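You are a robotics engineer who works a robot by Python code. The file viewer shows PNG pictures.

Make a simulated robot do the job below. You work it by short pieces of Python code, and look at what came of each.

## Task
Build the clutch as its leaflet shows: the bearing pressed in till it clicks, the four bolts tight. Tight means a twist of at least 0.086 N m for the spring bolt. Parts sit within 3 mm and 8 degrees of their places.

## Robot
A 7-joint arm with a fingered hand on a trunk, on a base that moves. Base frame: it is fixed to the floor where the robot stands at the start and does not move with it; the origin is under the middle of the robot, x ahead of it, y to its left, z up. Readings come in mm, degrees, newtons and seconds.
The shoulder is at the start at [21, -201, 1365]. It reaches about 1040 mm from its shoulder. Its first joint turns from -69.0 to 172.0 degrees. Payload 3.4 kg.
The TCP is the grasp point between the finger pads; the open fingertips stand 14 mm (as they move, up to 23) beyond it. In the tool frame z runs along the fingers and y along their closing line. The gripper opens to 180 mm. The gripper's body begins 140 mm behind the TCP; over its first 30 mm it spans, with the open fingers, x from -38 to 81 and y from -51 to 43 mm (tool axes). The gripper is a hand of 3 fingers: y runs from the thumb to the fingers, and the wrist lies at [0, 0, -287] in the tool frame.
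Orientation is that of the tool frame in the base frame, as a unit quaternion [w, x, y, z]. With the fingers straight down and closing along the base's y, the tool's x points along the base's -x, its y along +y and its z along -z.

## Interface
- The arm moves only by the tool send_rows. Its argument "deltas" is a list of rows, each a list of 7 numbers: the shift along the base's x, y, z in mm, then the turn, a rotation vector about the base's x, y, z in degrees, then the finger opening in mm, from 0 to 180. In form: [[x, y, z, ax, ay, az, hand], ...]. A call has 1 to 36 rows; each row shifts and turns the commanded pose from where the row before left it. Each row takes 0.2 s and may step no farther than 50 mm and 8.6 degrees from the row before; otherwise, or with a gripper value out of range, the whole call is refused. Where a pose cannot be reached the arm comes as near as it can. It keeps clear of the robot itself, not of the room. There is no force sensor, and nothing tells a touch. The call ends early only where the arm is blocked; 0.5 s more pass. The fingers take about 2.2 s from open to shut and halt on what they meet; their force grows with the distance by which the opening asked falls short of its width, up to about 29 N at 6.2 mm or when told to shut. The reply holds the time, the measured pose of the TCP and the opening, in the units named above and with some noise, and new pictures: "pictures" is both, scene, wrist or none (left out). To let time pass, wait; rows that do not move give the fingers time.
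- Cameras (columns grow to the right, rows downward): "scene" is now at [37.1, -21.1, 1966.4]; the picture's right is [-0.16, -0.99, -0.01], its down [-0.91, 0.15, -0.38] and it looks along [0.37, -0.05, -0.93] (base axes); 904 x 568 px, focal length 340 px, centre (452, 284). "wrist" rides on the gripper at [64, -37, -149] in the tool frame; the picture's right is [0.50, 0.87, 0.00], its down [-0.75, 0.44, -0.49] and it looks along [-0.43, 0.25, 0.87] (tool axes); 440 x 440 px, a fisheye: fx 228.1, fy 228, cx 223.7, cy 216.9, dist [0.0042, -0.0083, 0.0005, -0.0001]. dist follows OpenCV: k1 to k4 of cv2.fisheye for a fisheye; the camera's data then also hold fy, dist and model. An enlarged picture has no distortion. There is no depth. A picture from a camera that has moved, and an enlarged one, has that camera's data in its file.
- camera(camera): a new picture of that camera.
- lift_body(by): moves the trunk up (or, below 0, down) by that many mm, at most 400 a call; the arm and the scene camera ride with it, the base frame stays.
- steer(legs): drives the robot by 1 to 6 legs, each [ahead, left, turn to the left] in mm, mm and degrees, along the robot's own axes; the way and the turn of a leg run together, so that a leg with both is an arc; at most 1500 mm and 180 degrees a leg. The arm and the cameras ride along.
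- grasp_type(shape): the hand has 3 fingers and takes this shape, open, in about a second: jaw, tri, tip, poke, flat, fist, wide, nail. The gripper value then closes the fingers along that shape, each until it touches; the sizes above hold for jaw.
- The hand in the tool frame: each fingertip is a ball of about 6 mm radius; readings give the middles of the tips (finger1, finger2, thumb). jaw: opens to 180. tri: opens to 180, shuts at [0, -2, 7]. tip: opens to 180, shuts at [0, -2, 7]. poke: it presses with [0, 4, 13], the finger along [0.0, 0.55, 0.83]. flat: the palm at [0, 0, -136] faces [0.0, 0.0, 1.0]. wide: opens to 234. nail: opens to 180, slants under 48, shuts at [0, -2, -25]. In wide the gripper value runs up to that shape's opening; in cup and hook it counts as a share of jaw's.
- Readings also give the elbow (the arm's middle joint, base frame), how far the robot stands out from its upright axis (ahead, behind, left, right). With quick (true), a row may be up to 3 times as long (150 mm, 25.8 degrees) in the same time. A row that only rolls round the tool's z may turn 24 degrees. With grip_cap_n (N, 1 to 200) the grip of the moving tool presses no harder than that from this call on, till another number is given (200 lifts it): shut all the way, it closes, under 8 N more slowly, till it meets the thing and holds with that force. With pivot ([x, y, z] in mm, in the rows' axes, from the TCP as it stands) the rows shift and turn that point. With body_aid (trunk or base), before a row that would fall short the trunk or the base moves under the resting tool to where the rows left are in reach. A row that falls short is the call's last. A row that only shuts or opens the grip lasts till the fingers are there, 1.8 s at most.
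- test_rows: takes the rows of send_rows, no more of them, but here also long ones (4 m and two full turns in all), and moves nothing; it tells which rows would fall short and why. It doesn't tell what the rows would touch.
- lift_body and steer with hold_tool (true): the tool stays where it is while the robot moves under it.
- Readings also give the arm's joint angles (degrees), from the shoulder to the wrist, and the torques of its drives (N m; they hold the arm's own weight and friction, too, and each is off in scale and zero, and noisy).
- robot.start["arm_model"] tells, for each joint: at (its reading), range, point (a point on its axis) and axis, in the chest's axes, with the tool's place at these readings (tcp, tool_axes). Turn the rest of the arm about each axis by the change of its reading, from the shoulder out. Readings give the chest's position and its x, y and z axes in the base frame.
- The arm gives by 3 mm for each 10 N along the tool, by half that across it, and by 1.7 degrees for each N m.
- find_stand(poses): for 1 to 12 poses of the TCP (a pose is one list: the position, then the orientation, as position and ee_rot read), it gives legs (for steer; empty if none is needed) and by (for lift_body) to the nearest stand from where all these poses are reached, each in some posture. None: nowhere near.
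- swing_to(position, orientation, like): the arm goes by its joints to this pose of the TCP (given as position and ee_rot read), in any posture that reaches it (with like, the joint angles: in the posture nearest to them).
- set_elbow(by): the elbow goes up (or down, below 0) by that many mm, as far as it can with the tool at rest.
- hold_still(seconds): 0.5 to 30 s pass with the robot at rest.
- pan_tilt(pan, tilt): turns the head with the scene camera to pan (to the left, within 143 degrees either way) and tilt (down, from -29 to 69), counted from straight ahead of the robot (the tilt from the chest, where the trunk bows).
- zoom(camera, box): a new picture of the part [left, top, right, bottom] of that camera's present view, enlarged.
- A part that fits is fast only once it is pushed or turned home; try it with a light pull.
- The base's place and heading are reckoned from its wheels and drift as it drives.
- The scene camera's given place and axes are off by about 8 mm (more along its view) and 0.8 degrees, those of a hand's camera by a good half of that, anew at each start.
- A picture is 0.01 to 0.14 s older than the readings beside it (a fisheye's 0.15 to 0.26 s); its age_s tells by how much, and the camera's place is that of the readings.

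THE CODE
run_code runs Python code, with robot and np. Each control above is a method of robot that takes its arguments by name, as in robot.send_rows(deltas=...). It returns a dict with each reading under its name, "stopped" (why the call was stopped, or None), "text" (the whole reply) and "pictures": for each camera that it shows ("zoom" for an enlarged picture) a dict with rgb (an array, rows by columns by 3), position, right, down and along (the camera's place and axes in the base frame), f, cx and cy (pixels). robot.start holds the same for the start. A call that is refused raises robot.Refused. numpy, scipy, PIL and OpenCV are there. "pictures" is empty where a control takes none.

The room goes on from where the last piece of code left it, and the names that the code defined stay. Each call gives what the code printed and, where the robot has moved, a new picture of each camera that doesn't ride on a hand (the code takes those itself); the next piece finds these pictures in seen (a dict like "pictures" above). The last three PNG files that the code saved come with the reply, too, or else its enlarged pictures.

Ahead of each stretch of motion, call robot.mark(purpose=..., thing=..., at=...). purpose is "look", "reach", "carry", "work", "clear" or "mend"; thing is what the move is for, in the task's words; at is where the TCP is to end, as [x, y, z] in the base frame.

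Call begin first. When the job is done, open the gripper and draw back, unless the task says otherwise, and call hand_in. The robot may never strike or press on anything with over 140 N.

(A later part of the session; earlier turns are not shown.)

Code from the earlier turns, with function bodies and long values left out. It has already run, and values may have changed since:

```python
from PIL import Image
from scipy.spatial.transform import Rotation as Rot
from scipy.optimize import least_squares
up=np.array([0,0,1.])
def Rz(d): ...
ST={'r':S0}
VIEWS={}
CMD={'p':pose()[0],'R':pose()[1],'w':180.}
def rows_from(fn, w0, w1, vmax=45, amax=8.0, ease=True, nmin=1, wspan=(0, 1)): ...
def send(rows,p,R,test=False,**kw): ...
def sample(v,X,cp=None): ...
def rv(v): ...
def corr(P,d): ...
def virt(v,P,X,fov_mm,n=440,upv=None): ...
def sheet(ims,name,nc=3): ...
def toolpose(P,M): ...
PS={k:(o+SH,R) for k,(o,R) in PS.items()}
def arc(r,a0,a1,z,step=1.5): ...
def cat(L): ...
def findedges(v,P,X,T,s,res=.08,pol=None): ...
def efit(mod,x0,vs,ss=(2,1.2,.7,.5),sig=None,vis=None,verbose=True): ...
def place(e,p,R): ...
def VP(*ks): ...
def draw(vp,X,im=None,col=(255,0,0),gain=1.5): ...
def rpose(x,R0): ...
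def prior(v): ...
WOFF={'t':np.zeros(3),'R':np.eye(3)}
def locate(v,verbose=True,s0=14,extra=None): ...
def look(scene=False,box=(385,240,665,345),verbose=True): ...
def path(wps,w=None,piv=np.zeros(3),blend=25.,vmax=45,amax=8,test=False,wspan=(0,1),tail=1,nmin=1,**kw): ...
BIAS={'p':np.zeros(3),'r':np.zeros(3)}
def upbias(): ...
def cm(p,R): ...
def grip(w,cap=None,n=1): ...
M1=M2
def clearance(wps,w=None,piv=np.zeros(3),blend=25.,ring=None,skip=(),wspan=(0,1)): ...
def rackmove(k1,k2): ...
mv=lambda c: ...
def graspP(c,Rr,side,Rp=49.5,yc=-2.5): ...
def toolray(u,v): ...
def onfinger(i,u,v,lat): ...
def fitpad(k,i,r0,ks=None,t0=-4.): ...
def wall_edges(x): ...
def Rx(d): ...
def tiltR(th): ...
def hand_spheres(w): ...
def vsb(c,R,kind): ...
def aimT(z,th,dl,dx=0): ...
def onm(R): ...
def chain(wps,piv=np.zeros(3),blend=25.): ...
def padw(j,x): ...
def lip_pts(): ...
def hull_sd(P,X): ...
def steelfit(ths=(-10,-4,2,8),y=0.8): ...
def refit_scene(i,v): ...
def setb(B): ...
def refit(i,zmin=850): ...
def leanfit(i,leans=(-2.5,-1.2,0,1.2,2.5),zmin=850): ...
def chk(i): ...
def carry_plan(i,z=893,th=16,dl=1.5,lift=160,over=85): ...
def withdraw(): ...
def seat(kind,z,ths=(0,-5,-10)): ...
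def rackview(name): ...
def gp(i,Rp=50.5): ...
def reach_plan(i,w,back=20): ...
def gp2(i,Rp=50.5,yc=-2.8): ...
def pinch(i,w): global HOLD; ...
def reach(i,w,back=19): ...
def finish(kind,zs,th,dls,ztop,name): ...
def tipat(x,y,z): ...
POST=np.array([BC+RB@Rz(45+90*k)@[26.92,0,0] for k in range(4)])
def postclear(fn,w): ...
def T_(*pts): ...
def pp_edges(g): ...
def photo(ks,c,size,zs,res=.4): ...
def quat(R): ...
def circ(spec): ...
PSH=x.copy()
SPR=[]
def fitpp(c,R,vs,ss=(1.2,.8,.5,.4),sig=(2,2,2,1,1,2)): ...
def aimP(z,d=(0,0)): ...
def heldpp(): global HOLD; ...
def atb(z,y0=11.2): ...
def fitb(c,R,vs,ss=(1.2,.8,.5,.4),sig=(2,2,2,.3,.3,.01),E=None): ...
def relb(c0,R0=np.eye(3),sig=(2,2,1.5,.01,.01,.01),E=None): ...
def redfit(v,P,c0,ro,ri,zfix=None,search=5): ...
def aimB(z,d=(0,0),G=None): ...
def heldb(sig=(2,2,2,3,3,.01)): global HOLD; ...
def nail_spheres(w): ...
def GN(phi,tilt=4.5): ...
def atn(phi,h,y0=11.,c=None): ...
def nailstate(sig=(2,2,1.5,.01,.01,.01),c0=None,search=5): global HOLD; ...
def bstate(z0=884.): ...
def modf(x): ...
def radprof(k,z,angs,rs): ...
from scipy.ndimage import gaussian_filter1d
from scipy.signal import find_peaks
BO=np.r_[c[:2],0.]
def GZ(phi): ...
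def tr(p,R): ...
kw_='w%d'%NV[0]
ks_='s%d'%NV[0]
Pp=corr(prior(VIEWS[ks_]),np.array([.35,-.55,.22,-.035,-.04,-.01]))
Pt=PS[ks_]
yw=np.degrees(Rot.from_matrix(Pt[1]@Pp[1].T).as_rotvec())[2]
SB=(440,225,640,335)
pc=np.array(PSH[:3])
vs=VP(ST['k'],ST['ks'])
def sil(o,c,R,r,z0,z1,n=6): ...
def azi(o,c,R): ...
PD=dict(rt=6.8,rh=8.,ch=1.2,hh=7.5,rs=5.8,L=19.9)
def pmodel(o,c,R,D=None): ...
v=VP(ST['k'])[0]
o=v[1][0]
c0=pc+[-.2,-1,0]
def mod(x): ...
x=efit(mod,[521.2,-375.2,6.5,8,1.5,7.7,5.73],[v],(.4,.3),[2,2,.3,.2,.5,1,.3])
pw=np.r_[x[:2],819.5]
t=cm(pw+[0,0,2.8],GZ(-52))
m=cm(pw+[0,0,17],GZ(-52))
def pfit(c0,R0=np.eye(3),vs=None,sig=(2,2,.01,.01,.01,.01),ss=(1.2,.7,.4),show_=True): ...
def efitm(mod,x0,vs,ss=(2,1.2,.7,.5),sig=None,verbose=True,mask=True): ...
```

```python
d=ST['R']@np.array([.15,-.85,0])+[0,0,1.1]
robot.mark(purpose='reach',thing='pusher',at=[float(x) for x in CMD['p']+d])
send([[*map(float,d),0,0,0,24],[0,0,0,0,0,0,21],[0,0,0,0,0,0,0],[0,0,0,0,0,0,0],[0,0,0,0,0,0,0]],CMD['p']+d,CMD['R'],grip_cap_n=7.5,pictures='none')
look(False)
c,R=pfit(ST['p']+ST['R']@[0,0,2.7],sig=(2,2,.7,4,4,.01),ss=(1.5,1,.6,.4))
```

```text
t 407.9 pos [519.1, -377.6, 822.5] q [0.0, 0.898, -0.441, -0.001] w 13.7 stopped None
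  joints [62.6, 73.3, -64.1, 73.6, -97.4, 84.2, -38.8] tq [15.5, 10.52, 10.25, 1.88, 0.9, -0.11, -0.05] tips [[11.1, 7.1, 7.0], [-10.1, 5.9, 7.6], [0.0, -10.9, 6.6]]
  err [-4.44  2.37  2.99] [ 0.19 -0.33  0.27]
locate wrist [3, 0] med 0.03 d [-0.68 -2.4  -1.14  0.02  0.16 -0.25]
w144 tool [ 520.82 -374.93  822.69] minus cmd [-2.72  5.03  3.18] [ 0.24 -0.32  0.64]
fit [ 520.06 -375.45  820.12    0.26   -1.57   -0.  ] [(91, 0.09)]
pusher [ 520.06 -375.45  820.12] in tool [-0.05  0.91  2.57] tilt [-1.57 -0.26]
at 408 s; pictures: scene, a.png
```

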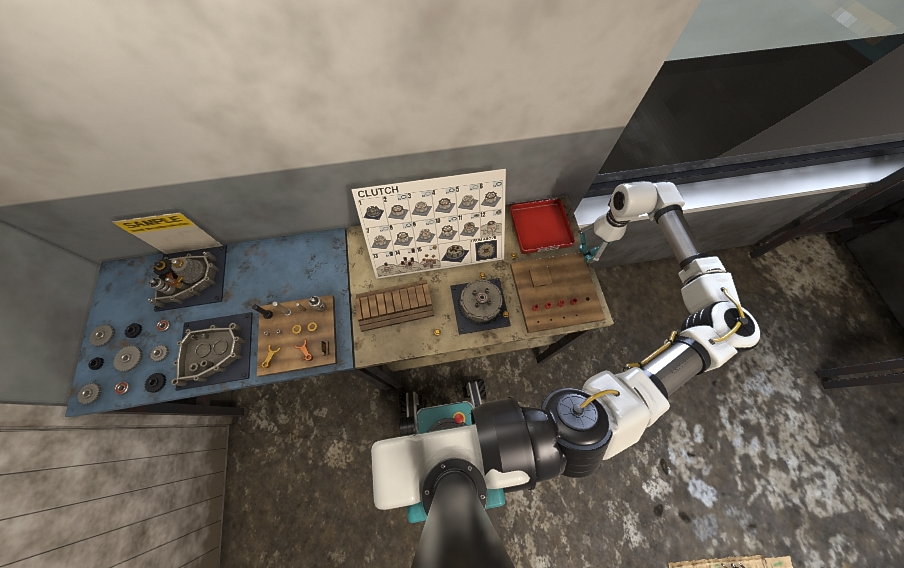

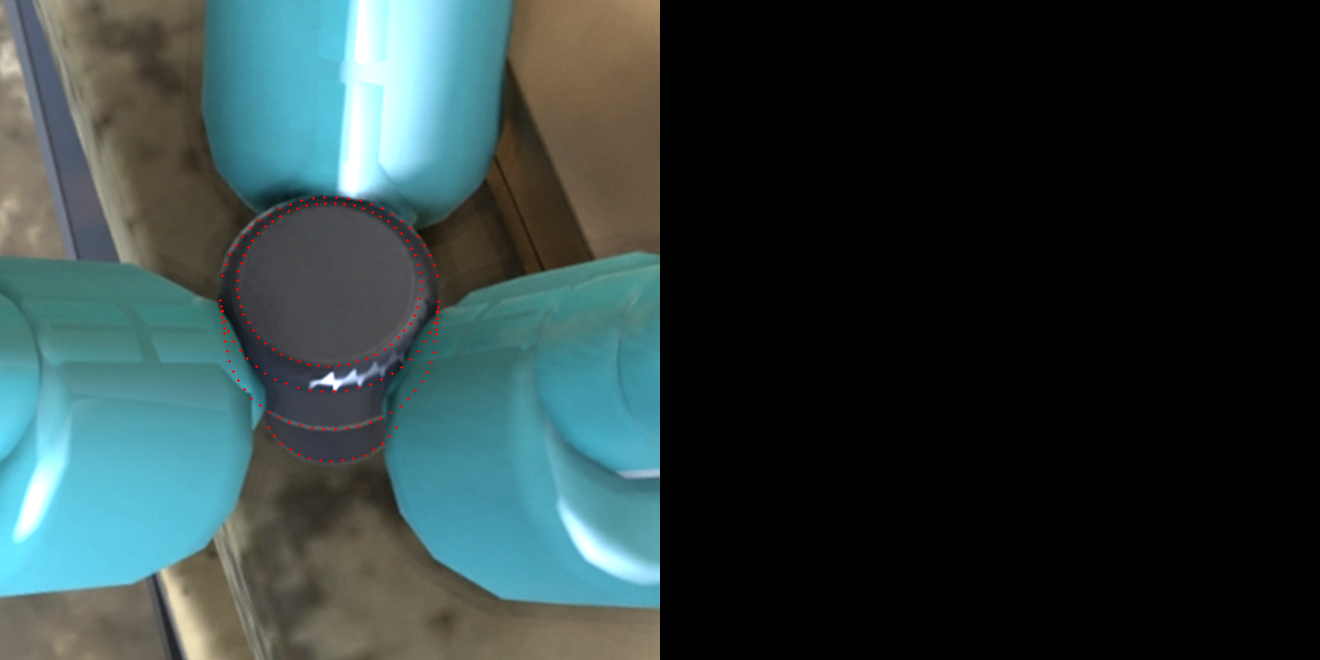

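```python
HOLD=(ST['R'].T@(c-ST['p']),ST['R'].T@R)
w1=(CMD['p']+[0,0,40],CMD['R'])
setb(dict(p=np.array([-3.5,6.5,2.5]),r=np.array([.3,-.1,.7])))
w2=cm([440,-110,925],GZ(-10));w3=cm(BO+[2,-6,924],GZ(1.3));w4=aimB(906,G=GZ(1.3))
robot.mark(purpose='carry',thing='pusher',at=[float(x) for x in w4[0]])
path([w1,w2,w3,w4],blend=12,vmax=35,tail=3,pictures='none')
look(True,box=SB)
vs=VP(ST['k'],ST['ks'])
c,R=pfit(ST['p']+ST['R']@HOLD[0],ST['R']@HOLD[1],vs=vs,sig=(1.5,1.5,1,3,3,.01),ss=(1.2,.7,.4))
print('top vs boss',c-BO,'tip',c-R[:,2]*20-BO)
```

```text
t 411.6 pos [399.1, 2.4, 908.7] q [-0.002, 1.0, 0.009, -0.002] w 12.6 stopped None
  joints [72.1, 52.5, -67.4, 120.8, -98.1, 101.3, -25.9] tq [17.27, 3.8, 9.5, 1.92, 0.91, -0.2, -0.07] tips [[11.1, 7.1, 7.0], [-10.1, 5.9, 7.6], [0.0, -10.9, 6.6]]
  err [-4.81  1.91  2.63] [0.53 0.13 0.43]
locate wrist [48, 6] med 0.03 d [-0.84  0.39  0.76 -0.06  0.18 -0.36]
w145 tool [398.36   5.2  909.22] minus cmd [-5.54  4.71  3.16] [0.44 0.17 0.91]
locate scene [63, 29] med 0.04 d [-0.44 -0.26  0.53 -0.02  0.06 -0.04]
fit [398.73   4.51 907.33   0.8   -1.28   0.  ] [(87, 0.08), (92, 0.1)]
pusher [398.73   4.51 907.33] in tool [0.36 0.7  1.89] tilt [-0.72 -3.1 ]
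top vs boss [ -1.64  -1.56 907.33] tip [ -1.39  -0.48 887.36]
at 412 s; pictures: scene, a.png
```

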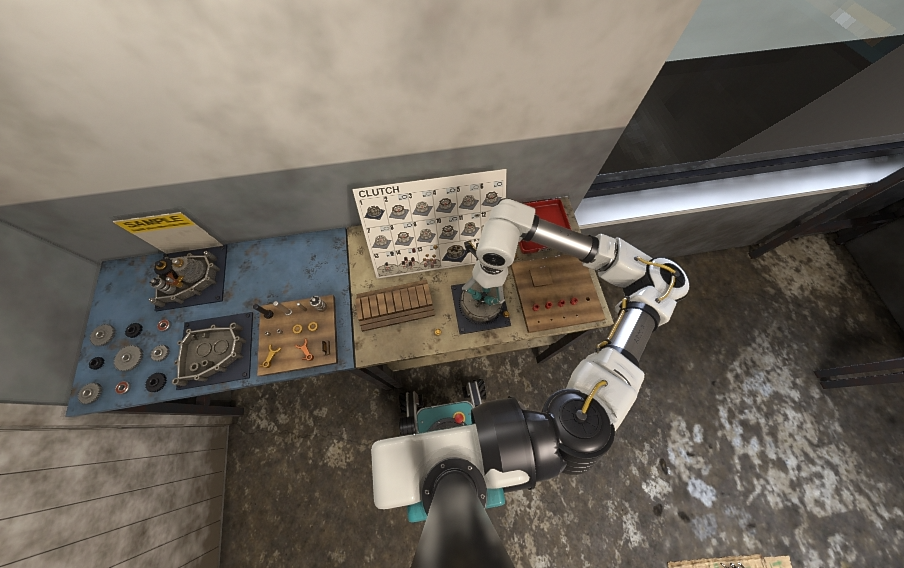

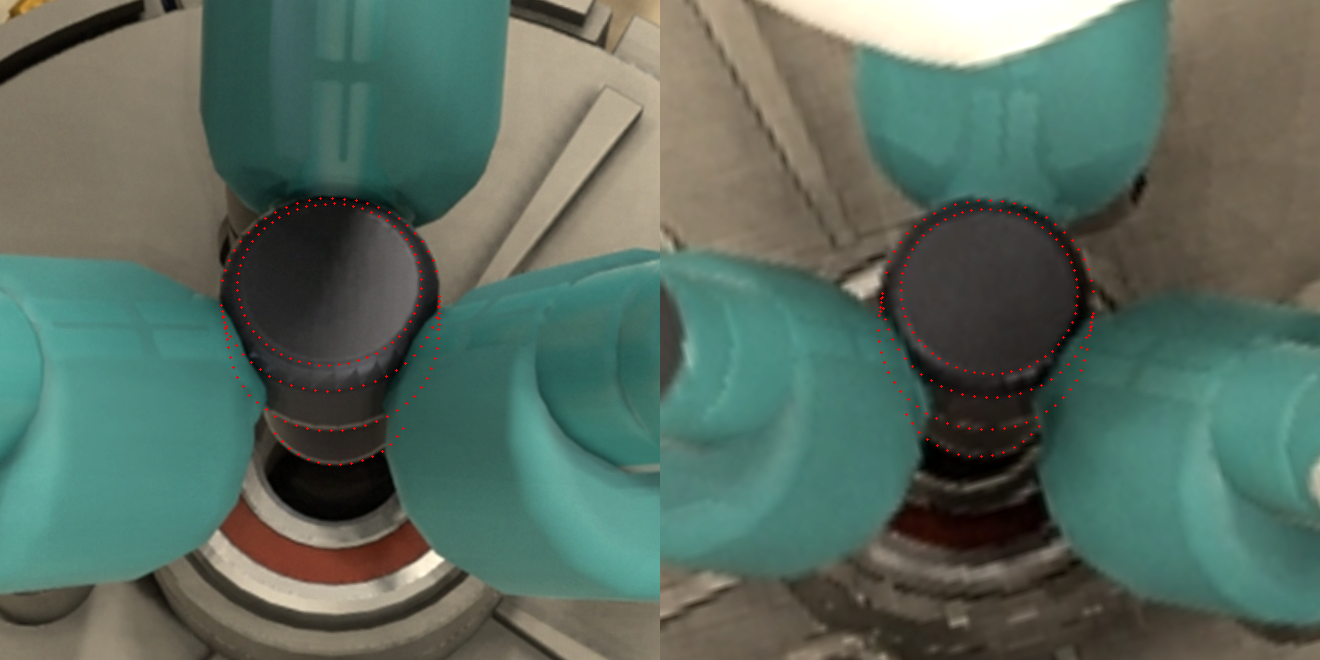

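```python
HOLD=(ST['R'].T@(c-ST['p']),ST['R'].T@R);upbias()
def level(Rtool,ax,f=1.):
    k=np.cross(ax,[0,0,1]);return rv(np.degrees(k)*f)@Rtool
G=level(ST['R'],R[:,2],.85);tip=HOLD[0]-HOLD[1][:,2]*20
def aimtip(z,d=(0,0),at=None): return cm((BO if at is None else at)+[d[0],d[1],z]-G@tip,G)
w1=aimtip(882.8);w2=aimtip(877)
robot.mark(purpose='carry',thing='pusher',at=[float(x) for x in w2[0]])
ra,pa,Ra=rows_from(chain([w1],tip,2),0,0,4,3)
rows=ra+[[0,0,0,0,0,0,0]]+[[0,0,-5.8/3,0,0,0,0]]*3+[[0,0,0,0,0,0,0]]*2
send(rows,w2[0],Ra,pictures='none')
look(True,box=SB)
c,R=pfit(ST['p']+ST['R']@HOLD[0],ST['R']@HOLD[1],vs=VP(ST['k'],ST['ks']),sig=(1.5,1.5,1,3,3,.01),ss=(1.2,.7,.4))
print('top vs boss',c-BO,'tip',c-R[:,2]*20-BO)
```

```text
t 413.4 pos [400.4, 5.1, 900.2] q [0.021, 1.0, 0.009, -0.007] w 12.6 stopped None
  joints [72.3, 50.0, -69.2, 119.5, -99.9, 103.2, -24.7] tq [17.95, 3.5, 9.43, 2.41, 0.74, -0.16, -0.06] tips [[10.3, 6.9, 7.3], [-9.0, 6.0, 8.0], [0.0, -12.6, 7.5]]
  err [-5.13  3.12  4.49] [0.52 0.05 0.44]
locate wrist [42, 4] med 0.03 d [-1.17 -0.22  0.57  0.04  0.16 -0.25]
w146 tool [400.27   7.17 899.19] minus cmd [-5.27  5.19  3.48] [0.4  0.14 0.9 ]
locate scene [65, 23] med 0.04 d [-0.53 -0.52  0.52 -0.03  0.07 -0.04]
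fit [400.62   6.72 897.75  -0.42   0.84   0.  ] [(94, 0.18), (90, 0.1)]
pusher [400.62   6.72 897.75] in tool [0.37 0.39 1.45] tilt [0.04 0.51]
top vs boss [  0.24   0.65 897.75] tip [  0.23   0.47 877.75]
at 413 s; pictures: scene, a.png
```

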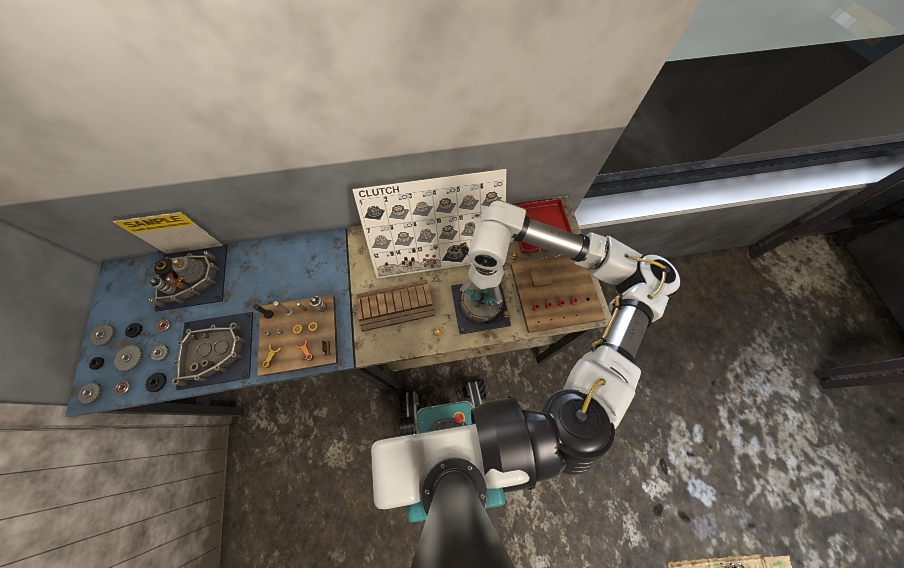

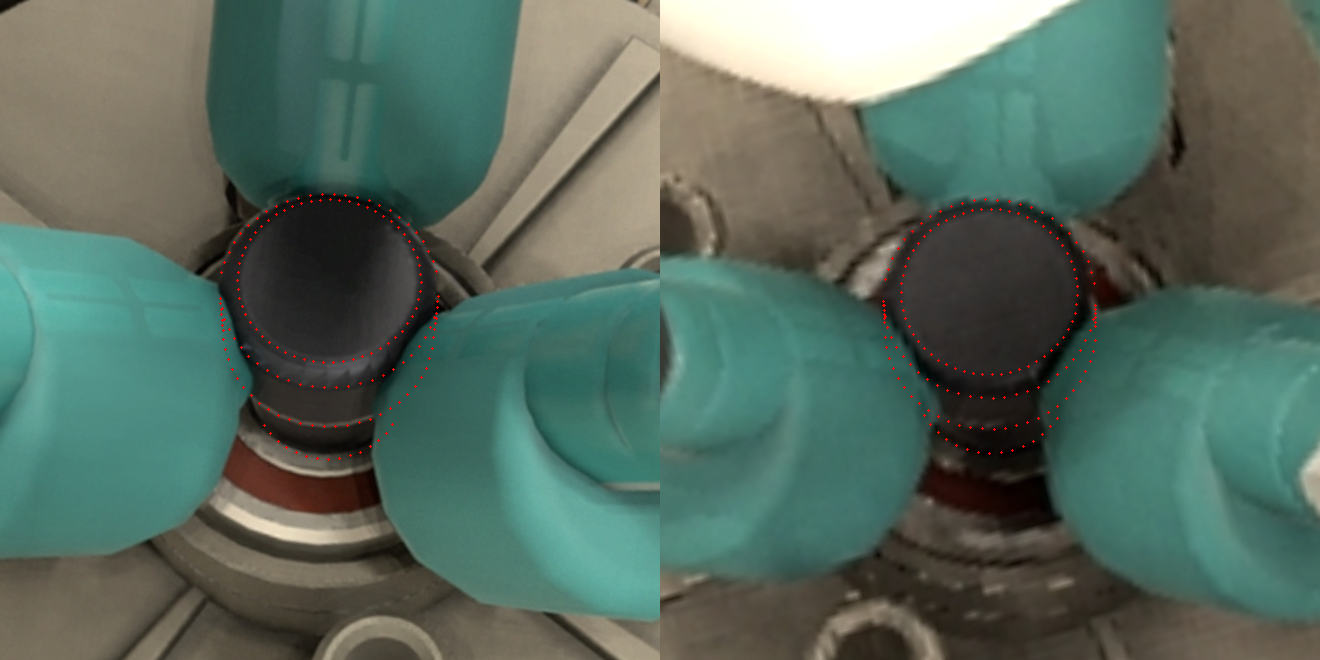

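```python
d=np.array([-.2,-.45,-4.2])
robot.mark(purpose='carry',thing='pusher',at=[float(x) for x in CMD['p']+d])
send([[*map(float,d/2),0,0,0,0]]*2+[[0,0,0,0,0,0,0]],CMD['p']+d,CMD['R'],pictures='none')
robot.mark(purpose='clear',thing='pusher',at=[float(x) for x in CMD['p']])
grip(21)
look(True,box=SB)
vs=VP(ST['k'],ST['ks'])
sheet([draw(virt(*v,BO+[0,0,884],50,660,up),place(pmodel(v[1][0],BO+[0,0,888.4],np.eye(3)),BO+[0,0,888.4],np.eye(3))[0][:120],gain=1.7) for v in vs],'a',2)
```

```text
t 414.1 pos [400.6, 3.4, 895.2] q [0.021, 1.0, 0.009, -0.007] w 12.6 stopped None
  joints [71.9, 50.1, -69.3, 119.5, -100.3, 102.9, -24.9] tq [17.5, 4.07, 8.96, 2.17, 0.5, 0.06, -0.09] tips [[10.3, 6.9, 7.3], [-9.0, 6.0, 8.0], [0.0, -12.6, 7.5]]
  err [-4.73  1.87  3.69] [0.52 0.05 0.44]
t 415.6 pos [400.5, 3.9, 895.7] q [0.021, 1.0, 0.009, -0.006] w 20.5 stopped None
  joints [72.0, 50.1, -69.3, 119.5, -100.3, 102.9, -24.9] tq [17.96, 3.73, 8.57, 1.54, 0.54, 0.46, -0.06] tips [[14.1, 8.6, 6.2], [-13.6, 7.9, 5.8], [-0.4, -15.1, 6.9]]
  err [-4.83  2.37  4.19] [ 0.52 -0.07  0.44]
locate wrist [41, 3] med 0.03 d [-0.62  0.53  0.77  0.    0.25 -0.39]
w147 tool [400.04   7.02 895.77] minus cmd [-5.29  5.49  4.26] [0.4  0.1  0.92]
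locate scene [66, 24] med 0.04 d [-0.5  -0.17  0.55 -0.02  0.07 -0.05]
at 416 s; pictures: scene, a.png
```

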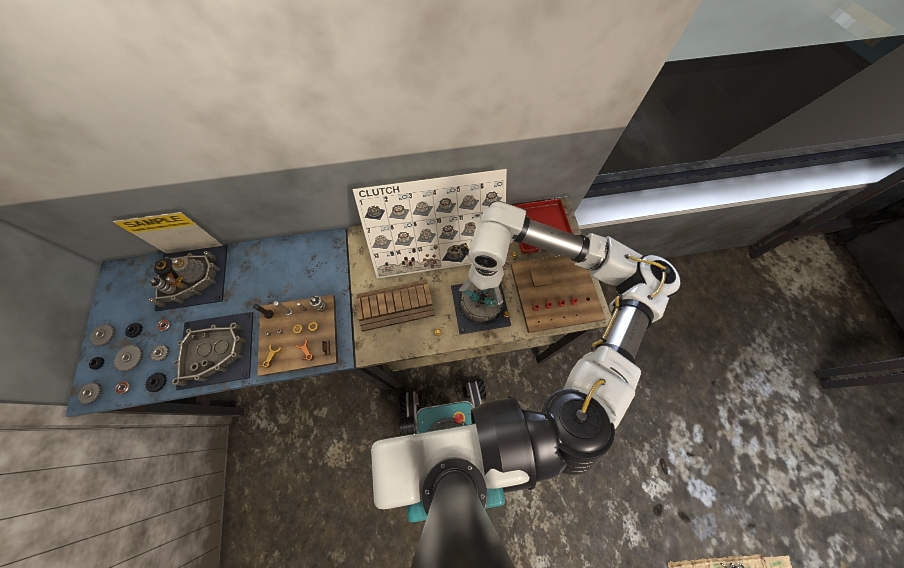

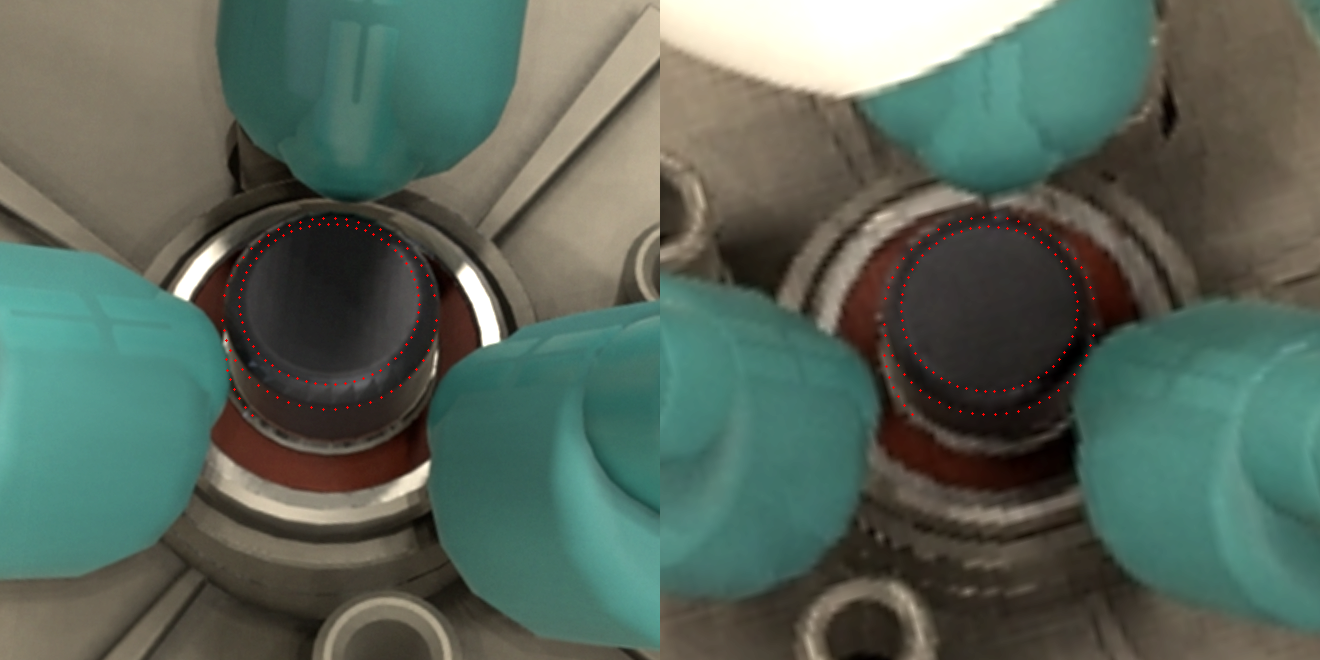

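```python
c,R=pfit(BO+[0,0,889.2],np.eye(3),vs=vs,sig=(1,1,1.5,1,1,.01),ss=(.8,.5,.4));print(c-BO,PD)
PUT=c.copy()
o=PS[ST['k']][0];a0=azi(o,BO,np.eye(3));rs=np.arange(2,13,.02)
p=radprof(ST['k'],880.3,np.arange(a0-8,a0+8,.5),rs);g=gaussian_filter1d(p,3,order=1);i,_=find_peaks(abs(g),height=.25)
print('tan',(np.hypot(*(o-BO)[:2])-8)/(o[2]-881),[(float(round(rs[j],2)),float(round(g[j],1))) for j in i])
print(SPR,POST)
ims=[Image.open('a.png')]
vq=VP('s142')[0]
ims.append(Image.new('RGB',(1320,660)));ims[1].paste(draw(virt(*vq,[362,-215,835],170,660,up),np.vstack([arc(8.4,0,350,0,15)[0]+s[:3] for s in SPR]),gain=1.4),(0,0))
sheet(ims,'a',1)
```

```text
fit [400.2    6.08 889.31  -1.34  -0.66   0.  ] [(151, 0.11), (155, 0.14)]
pusher [400.2    6.08 889.31] in tool [0.23 0.65 6.49] tilt [-0.66  1.34]
[ -0.18   0.   889.31] {'rt': np.float64(6.650519238832052), 'rh': np.float64(7.97833288321312), 'ch': np.float64(1.4543877462919128), 'hh': np.float64(8.251476671033574), 'rs': np.float64(5.887610957154382), 'L': 19.9}
tan 0.4369962565674632 [(2.36, 0.6), (2.86, 0.3), (3.18, -0.4), (3.58, -0.3), (4.44, -0.6), (7.52, 1.0), (8.16, 1.4), (8.64, -2.7), (8.96, 0.4), (11.82, 2.8)]
[array([ 360.76, -155.64,  840.77,    8.39,    5.71]), array([ 361.71, -195.69,  840.73,    8.37,    5.73]), array([ 362.54, -235.7 ,  840.89,    8.37,    5.73]), array([ 363.38, -275.71,  840.93,    8.37,    5.72])] [[418.92  26.13   0.  ]
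 [380.86  25.28   0.  ]
 [381.71 -12.78   0.  ]
 [419.77 -11.93   0.  ]]
at 416 s; pictures: a.png
```

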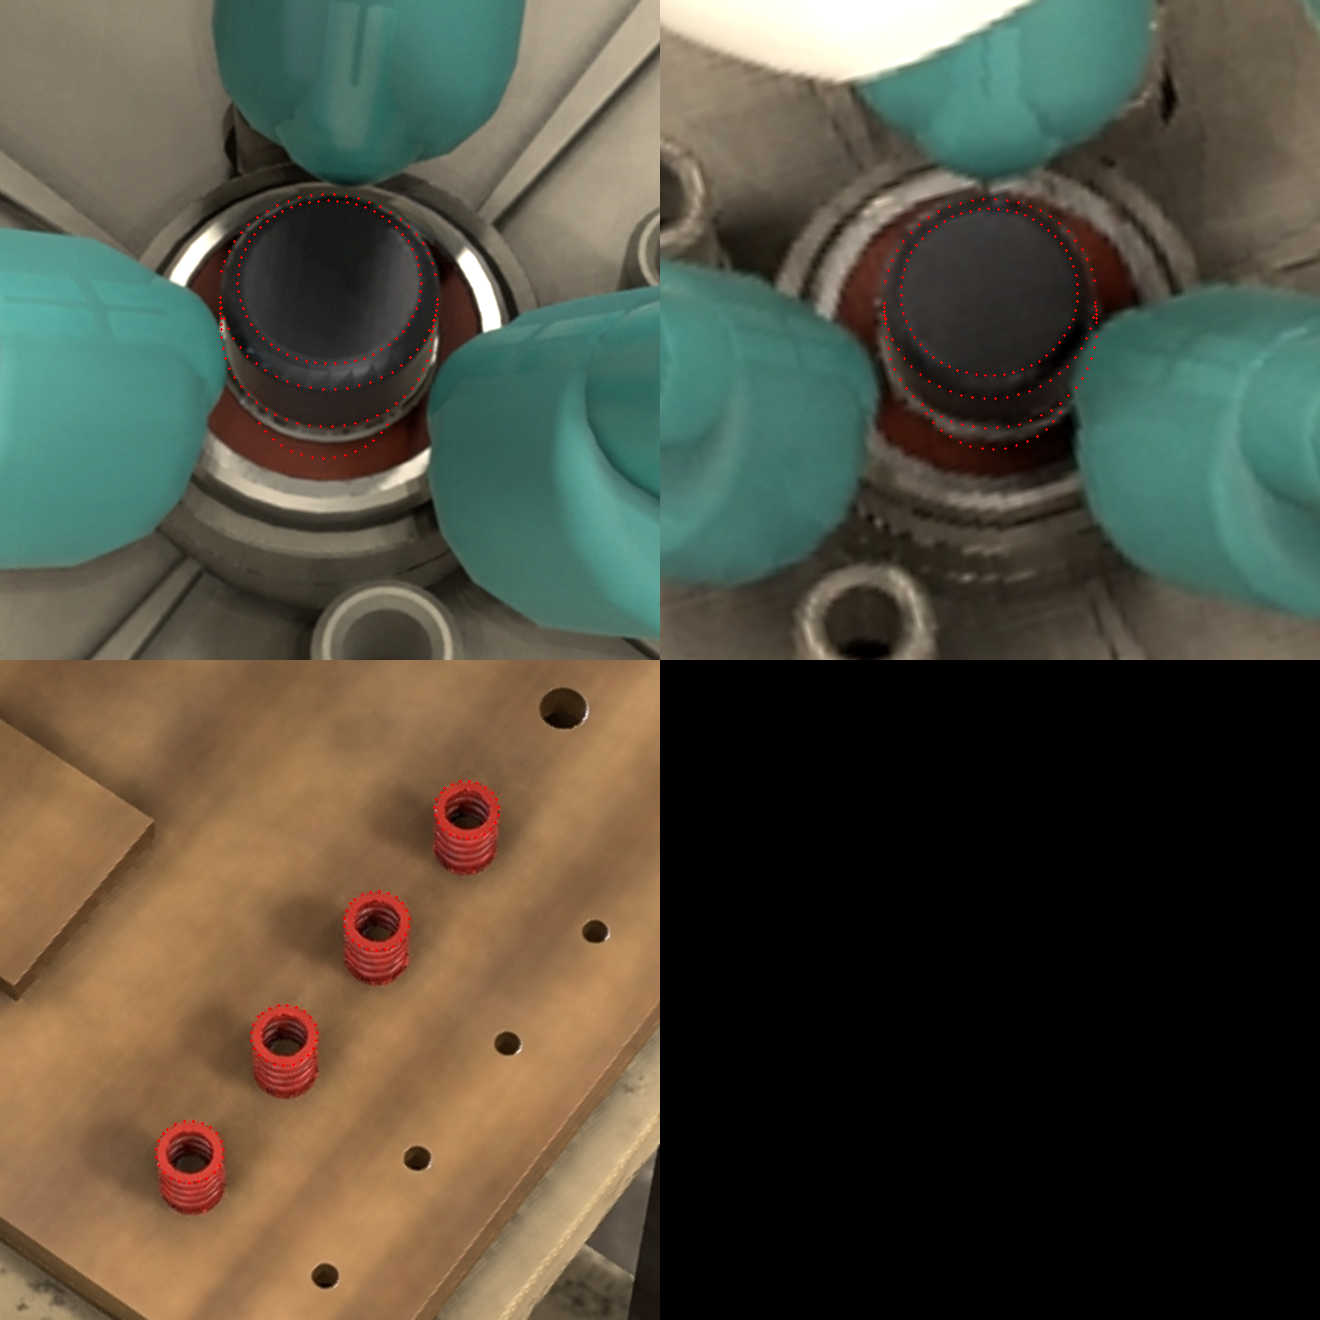

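```python
BK=dict(p=np.array([-5.3,5.3,3.4]),r=np.array([.4,.1,.85]));BS=dict(p=np.array([-3.9,5.3,3.3]),r=np.array([.3,0,.7]))
SPHI=[-30,-8,10,32];SPOST=[0,3,2,1]
def smodel(o,c,R,bottom=True):
    a=azi(o,c,R);L=[arc(8.38,0,354,0,6),arc(5.72,0,352,0,8)]
    if bottom: L.append(arc(8.35,a-45,a+45,-21.7,4))
    return cat(L)
def sred(v,P,c0,search=5): return redfit(v,P,np.array(c0,float),8.38,5.72,search=search)
def sfit(c0,R0=np.eye(3),vs=None,sig=(2,2,.01,.01,.01,.01),ss=(1.,.6,.4),extra=None):
    vs=vs or VP(ST['k']);c,R=np.array(c0,float),R0
    Es=[smodel(P[0],c,R) for v,P in vs]
    x=efitm(lambda x,i:place(Es[i],*rpose(x,R0)),[*c,0,0,0],vs,ss,sig);c,R=rpose(x,R0)
    print('spring',c,'in tool',ST['R'].T@(c-ST['p']),'tilt',np.degrees(R[:2,2]))
    ims=[draw(virt(*v,c-[0,0,10],60,660,up),place(E,c,R)[0],gain=1.5) for v,E in zip(vs,Es)]
    if extra is not None: ims=[draw(virt(*v,c-[0,0,10],60,660,up),extra,im,col=(0,255,0)) for v,im in zip(vs,ims)]
    sheet(ims,'a',2);return c,R
def goto_spring(i):
    G=GZ(SPHI[i]);s=np.r_[SPR[i][:2],840.8]
    w1=(CMD['p']+[0,0,max(915-ST['p'][2],12)],CMD['R']);setb(BS)
    w2=cm([s[0]+8,min(s[1]+45,-95),895],G);w3=cm(s+[0,0,28],G);w4=cm(s+[0,0,2.3],G)
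    robot.mark(purpose='reach',thing='spring',at=[float(x) for x in w4[0]])
    ra,pa,Ra=rows_from(chain([w1,w2,w3,(w4[0]+[0,0,8],w4[1])],np.zeros(3),12),CMD['w'],30,40,8,wspan=(.2,.7))
    send(ra+[[0,0,-5,0,0,0,30],[0,0,-3,0,0,0,30]]+[[0,0,0,0,0,0,30]]*3,w4[0],Ra,pictures='none')
    look(True,box=SB);BS['p']=ST['p']-CMD['p']
    vs=VP(ST['k']);c0=sred(*vs[0],s);return sfit(c0)
c,R=goto_spring(0)
```

```text
t 418.1 pos [359.9, -156.7, 842.8] q [0.001, 0.965, -0.264, 0.001] w 29.8 stopped None
  joints [58.5, 80.9, -66.1, 123.5, -100.5, 84.4, -17.3] tq [10.59, 9.39, 9.06, 2.27, 0.86, -0.13, -0.07] tips [[19.3, 11.2, 6.8], [-17.6, 11.1, 6.9], [-0.9, -22.3, 7.5]]
  err [-4.76  4.24  3.  ] [ 0.16 -0.08  0.1 ]
locate wrist [8, 0] med 0.02 d [ 0.18  0.09 -0.54  0.08  0.18 -0.33]
w148 tool [ 360.23 -155.72  843.37] minus cmd [-4.43  5.22  3.57] [ 0.13 -0.19  0.62]
locate scene [81, 56] med 0.02 d [-0.09 -0.74  0.51 -0.05  0.05 -0.04]
fit [ 360.48 -155.73  840.8    -0.      0.      0.  ] [(125, 0.12)]
spring [ 360.48 -155.73  840.8 ] in tool [ 0.21 -0.12  2.57] tilt [0. 0.]
at 418 s; pictures: scene, a.png
```

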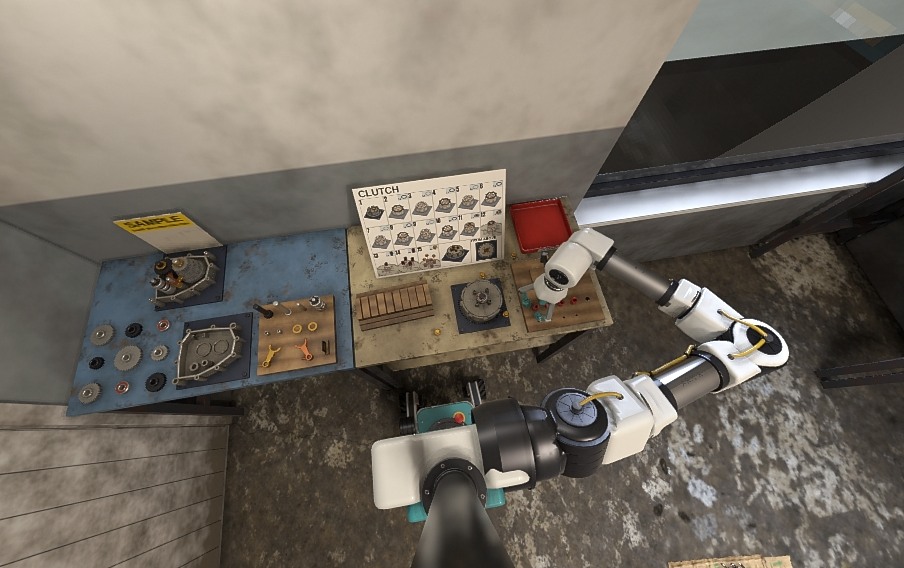

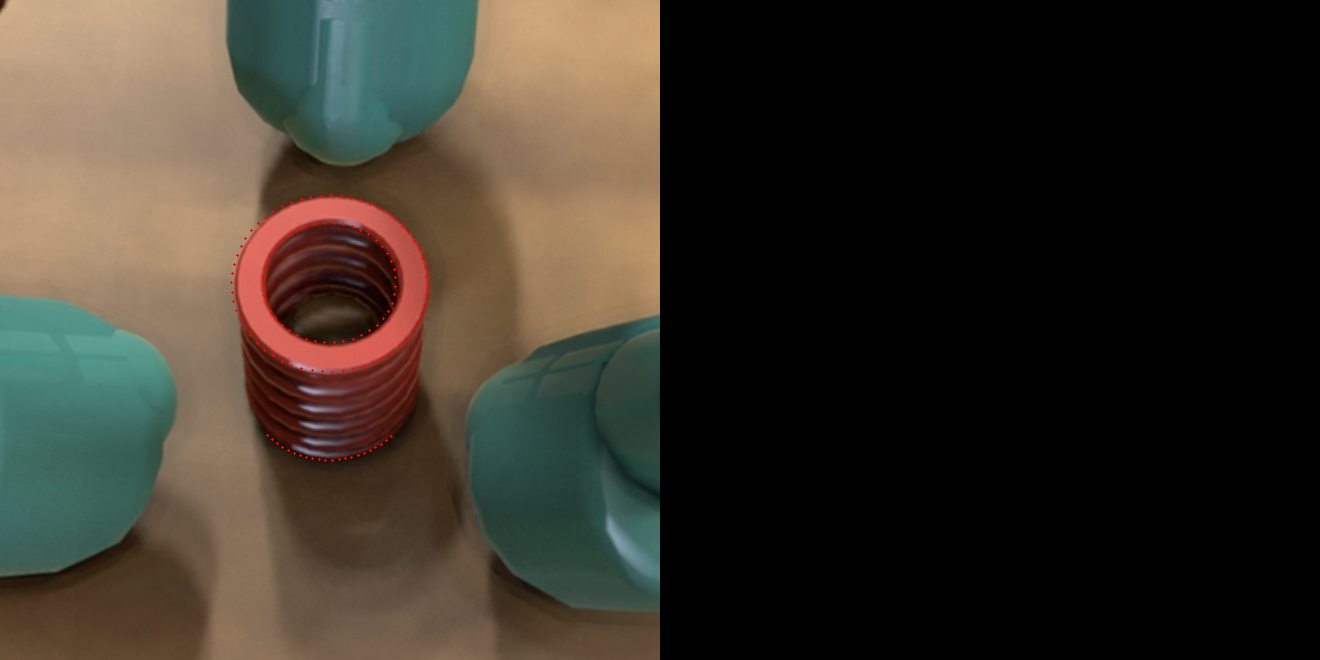

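```python
def take_spring(i,c):
    global HOLD
    h=ST['R'].T@(c-ST['p']);d=ST['R']@np.r_[h[:2]-[0,.3],0]+[0,0,2.3-h[2]]
    if np.linalg.norm(d[:2])<.6: d[:2]=0
    if abs(d[2])<1: d[2]=0
    robot.mark(purpose='reach',thing='spring',at=[float(x) for x in CMD['p']+d])
    r=send([[*map(float,d),0,0,0,25],[0,0,0,0,0,0,0]],CMD['p']+d,CMD['R'],grip_cap_n=7,pictures='none')
    assert 11<r['width']<19.5,'grip?'
    HOLD=(np.array([0,.5,h[2]+d[2]]),ST['R'].T)
    G=GZ(SPHI[i]);q=POST[SPOST[i]]
    w1=(CMD['p']+[0,0,38],CMD['R']);setb(BK)
    w2=cm([q[0]-6,-75,922],G);w3=cm(q+[0,-5,924],G);w4=cm(q+[0,0,913]-G@HOLD[0],G)
    robot.mark(purpose='carry',thing='spring',at=[float(x) for x in w4[0]])
    path([w1,w2,w3,w4],blend=10,vmax=35,tail=3,pictures='none')
    return held_spring(i,first=True)
def held_spring(i,first=False):
    global HOLD
    q=POST[SPOST[i]];look(True,box=SB);upbias()
    if first: BK['p']=BIAS['p'].copy();BK['r']=BIAS['r'].copy()
    vs=VP(ST['k'],ST['ks']);c0=sred(*vs[0],ST['p']+ST['R']@HOLD[0],2.5)
    c,R=sfit(c0,ST['R']@HOLD[1],vs,sig=(1.5,1.5,1,4,4,.01),ss=(1.2,.8,.5,.4),extra=arc(4.5,0,350,886.3,15)[0]+q)
    HOLD=(ST['R'].T@(c-ST['p']),ST['R'].T@R);print('top vs post',c-q,'bottom',c-22*R[:,2]-q);return c,R
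c,R=take_spring(0,c)
```

```text
t 419.8 pos [359.9, -156.8, 842.8] q [0.001, 0.965, -0.264, 0.001] w 16.3 stopped None
  joints [58.5, 80.9, -66.1, 123.4, -100.5, 84.4, -17.3] tq [10.77, 8.77, 9.2, 2.2, 0.83, -0.11, -0.06] tips [[10.6, 5.4, 6.7], [-9.7, 5.2, 7.4], [0.3, -13.2, 6.2]]
  err [-4.76  4.14  3.  ] [ 0.16 -0.08  0.1 ]
t 422.4 pos [421.2, 24.9, 913.7] q [0.001, 0.965, -0.263, 0.005] w 16.0 stopped None
  joints [73.9, 47.7, -67.5, 117.2, -98.8, 102.9, 6.6] tq [18.44, 3.11, 9.68, 2.01, 0.82, -0.21, -0.06] tips [[10.6, 5.4, 6.7], [-9.7, 5.2, 7.4], [-0.1, -13.6, 6.2]]
  err [-3.27  3.63  1.53] [ 0.14 -0.42  0.36]
locate wrist [58, 1] med 0.04 d [ 0.2   0.68 -0.26  0.1   0.22 -0.26]
w149 tool [419.88  26.69 914.91] minus cmd [-4.6   5.43  2.73] [ 0.13 -0.34  0.77]
locate scene [71, 24] med 0.03 d [-0.35 -0.16  0.51 -0.02  0.06 -0.04]
fit [420.63  27.42 913.05   1.76  -2.81  -0.  ] [(97, 0.12), (99, 0.14)]
spring [420.63  27.42 913.05] in tool [ 0.27 -1.01  1.86] tilt [-3.06 -1.66]
top vs post [  1.71   1.29 913.05] bottom [  2.88   1.92 891.09]
at 422 s; pictures: scene, a.png
```

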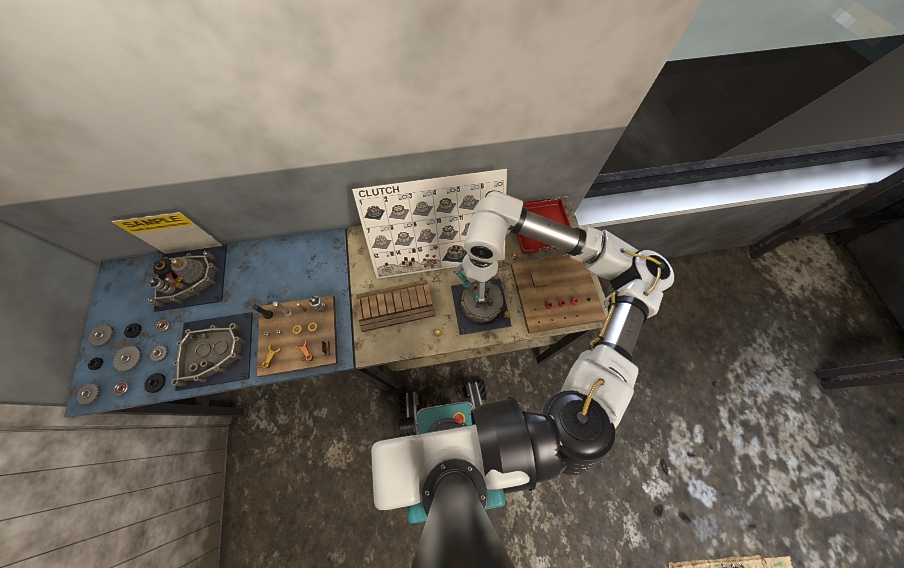

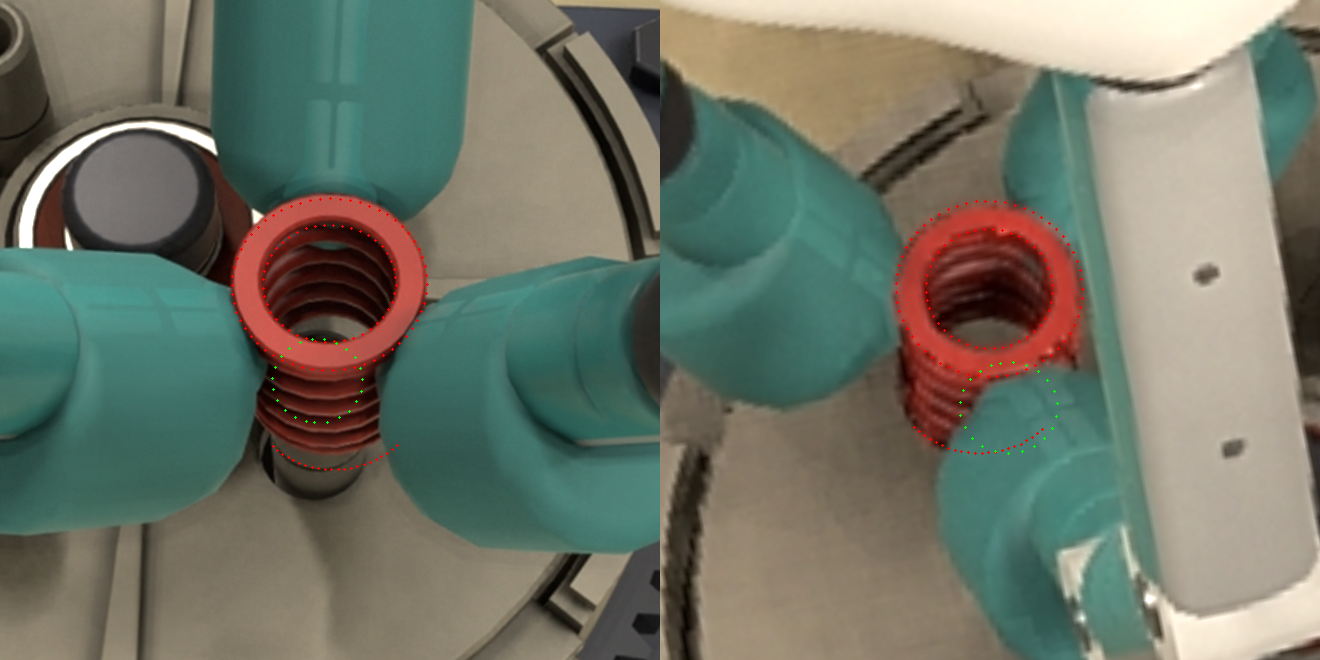

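```python
def chanview(v,f):
    T=[]
    for t in v['tiles']:
        t2=dict(t);g=f(t['rgb'].astype(np.float32));t2['rgb']=np.repeat(np.clip(g,0,255)[...,None],3,-1).astype(np.uint8);T.append(t2)
    return dict(v,tiles=T)
redf=lambda a:(a[...,0]-a[...,1])/(a.mean(-1)+15)*110+60
vs=VP(ST['k'],ST['ks']);rv_=[(chanview(v,redf),P) for v,P in vs]
sheet([draw(virt(*v,c-[0,0,10],40,660,up),np.zeros((0,3)),gain=1.) for v in rv_],'a',2)
```

```text
at 422 s; pictures: a.png
```

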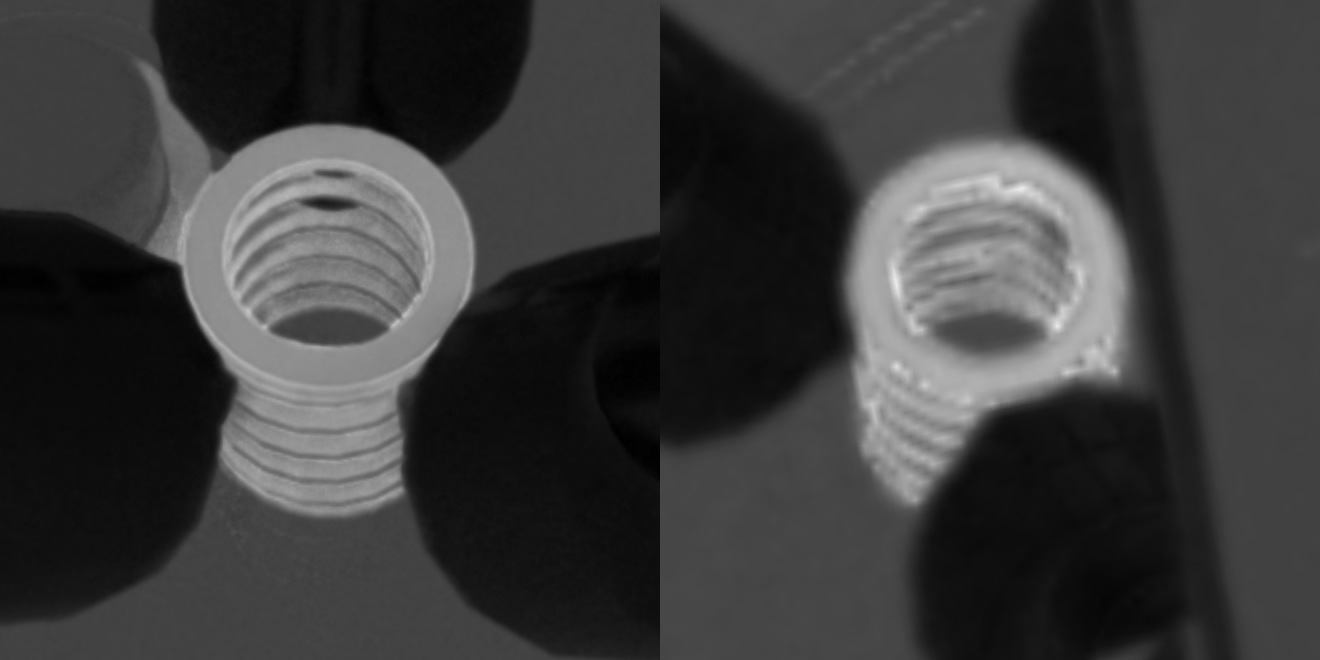

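```python
redb=lambda a:np.clip(((a[...,0]-a[...,1])/(a.mean(-1)+15)-.25)/.5,0,1)*60+170
def sfit(c0,R0=np.eye(3),vs=None,sig=(2,2,.01,.01,.01,.01),ss=(1.,.6,.4),extra=None):
    vs=vs or VP(ST['k']);c,R=np.array(c0,float),R0
    top=cat([arc(8.38,0,354,0,6),arc(5.72,0,352,0,8)]);a=azi(vs[0][1][0],c,R)
    bot=cat([arc(8.38,a-35,a+35,-21.8,3),arc(5.72,a+150,a+210,-21.8,3)])
    V=list(vs)+[(chanview(vs[0][0],lambda a:np.clip(((a[...,0]-a[...,1])/(a.mean(-1)+15)-.25)/.5,0,1)*120+100),vs[0][1])];Es=[top]*len(vs)+[bot]
    x=efitm(lambda x,i:place(Es[i],*rpose(x,R0)),[*c,0,0,0],V,ss,sig,mask=False);c,R=rpose(x,R0)
    print('spring',c,'in tool',ST['R'].T@(c-ST['p']),'tilt',np.degrees(R[:2,2]))
    ims=[draw(virt(*v,c-[0,0,10],60,660,up),place(cat([top,bot]) if i==0 else top,c,R)[0],gain=1.5,col=(255,255,0)) for i,v in enumerate(vs)]
    if extra is not None: ims=[draw(virt(*v,c-[0,0,10],60,660,up),extra,im,col=(0,255,0)) for v,im in zip(vs,ims)]
    sheet(ims,'a',2);return c,R
q=POST[0]
c,R=sfit(c,np.eye(3),vs,sig=(1.5,1.5,1.5,4,4,.01),ss=(1.8,1.2,.8,.5,.4),extra=arc(4.5,0,350,886.3,15)[0]+q)
HOLD=(ST['R'].T@(c-ST['p']),ST['R'].T@R);print('top vs post',c-q,'bottom',c-22*R[:,2]-q)
```

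```text
fit [420.52  27.37 913.17  -0.09   1.97  -0.  ] [(77, 0.08), (97, 0.13), (43, 0.1)]
spring [420.52  27.37 913.17] in tool [ 0.2  -0.91  1.74] tilt [1.97 0.09]
top vs post [  1.59   1.23 913.17] bottom [  0.83   1.2  891.18]
at 422 s; pictures: a.png
```

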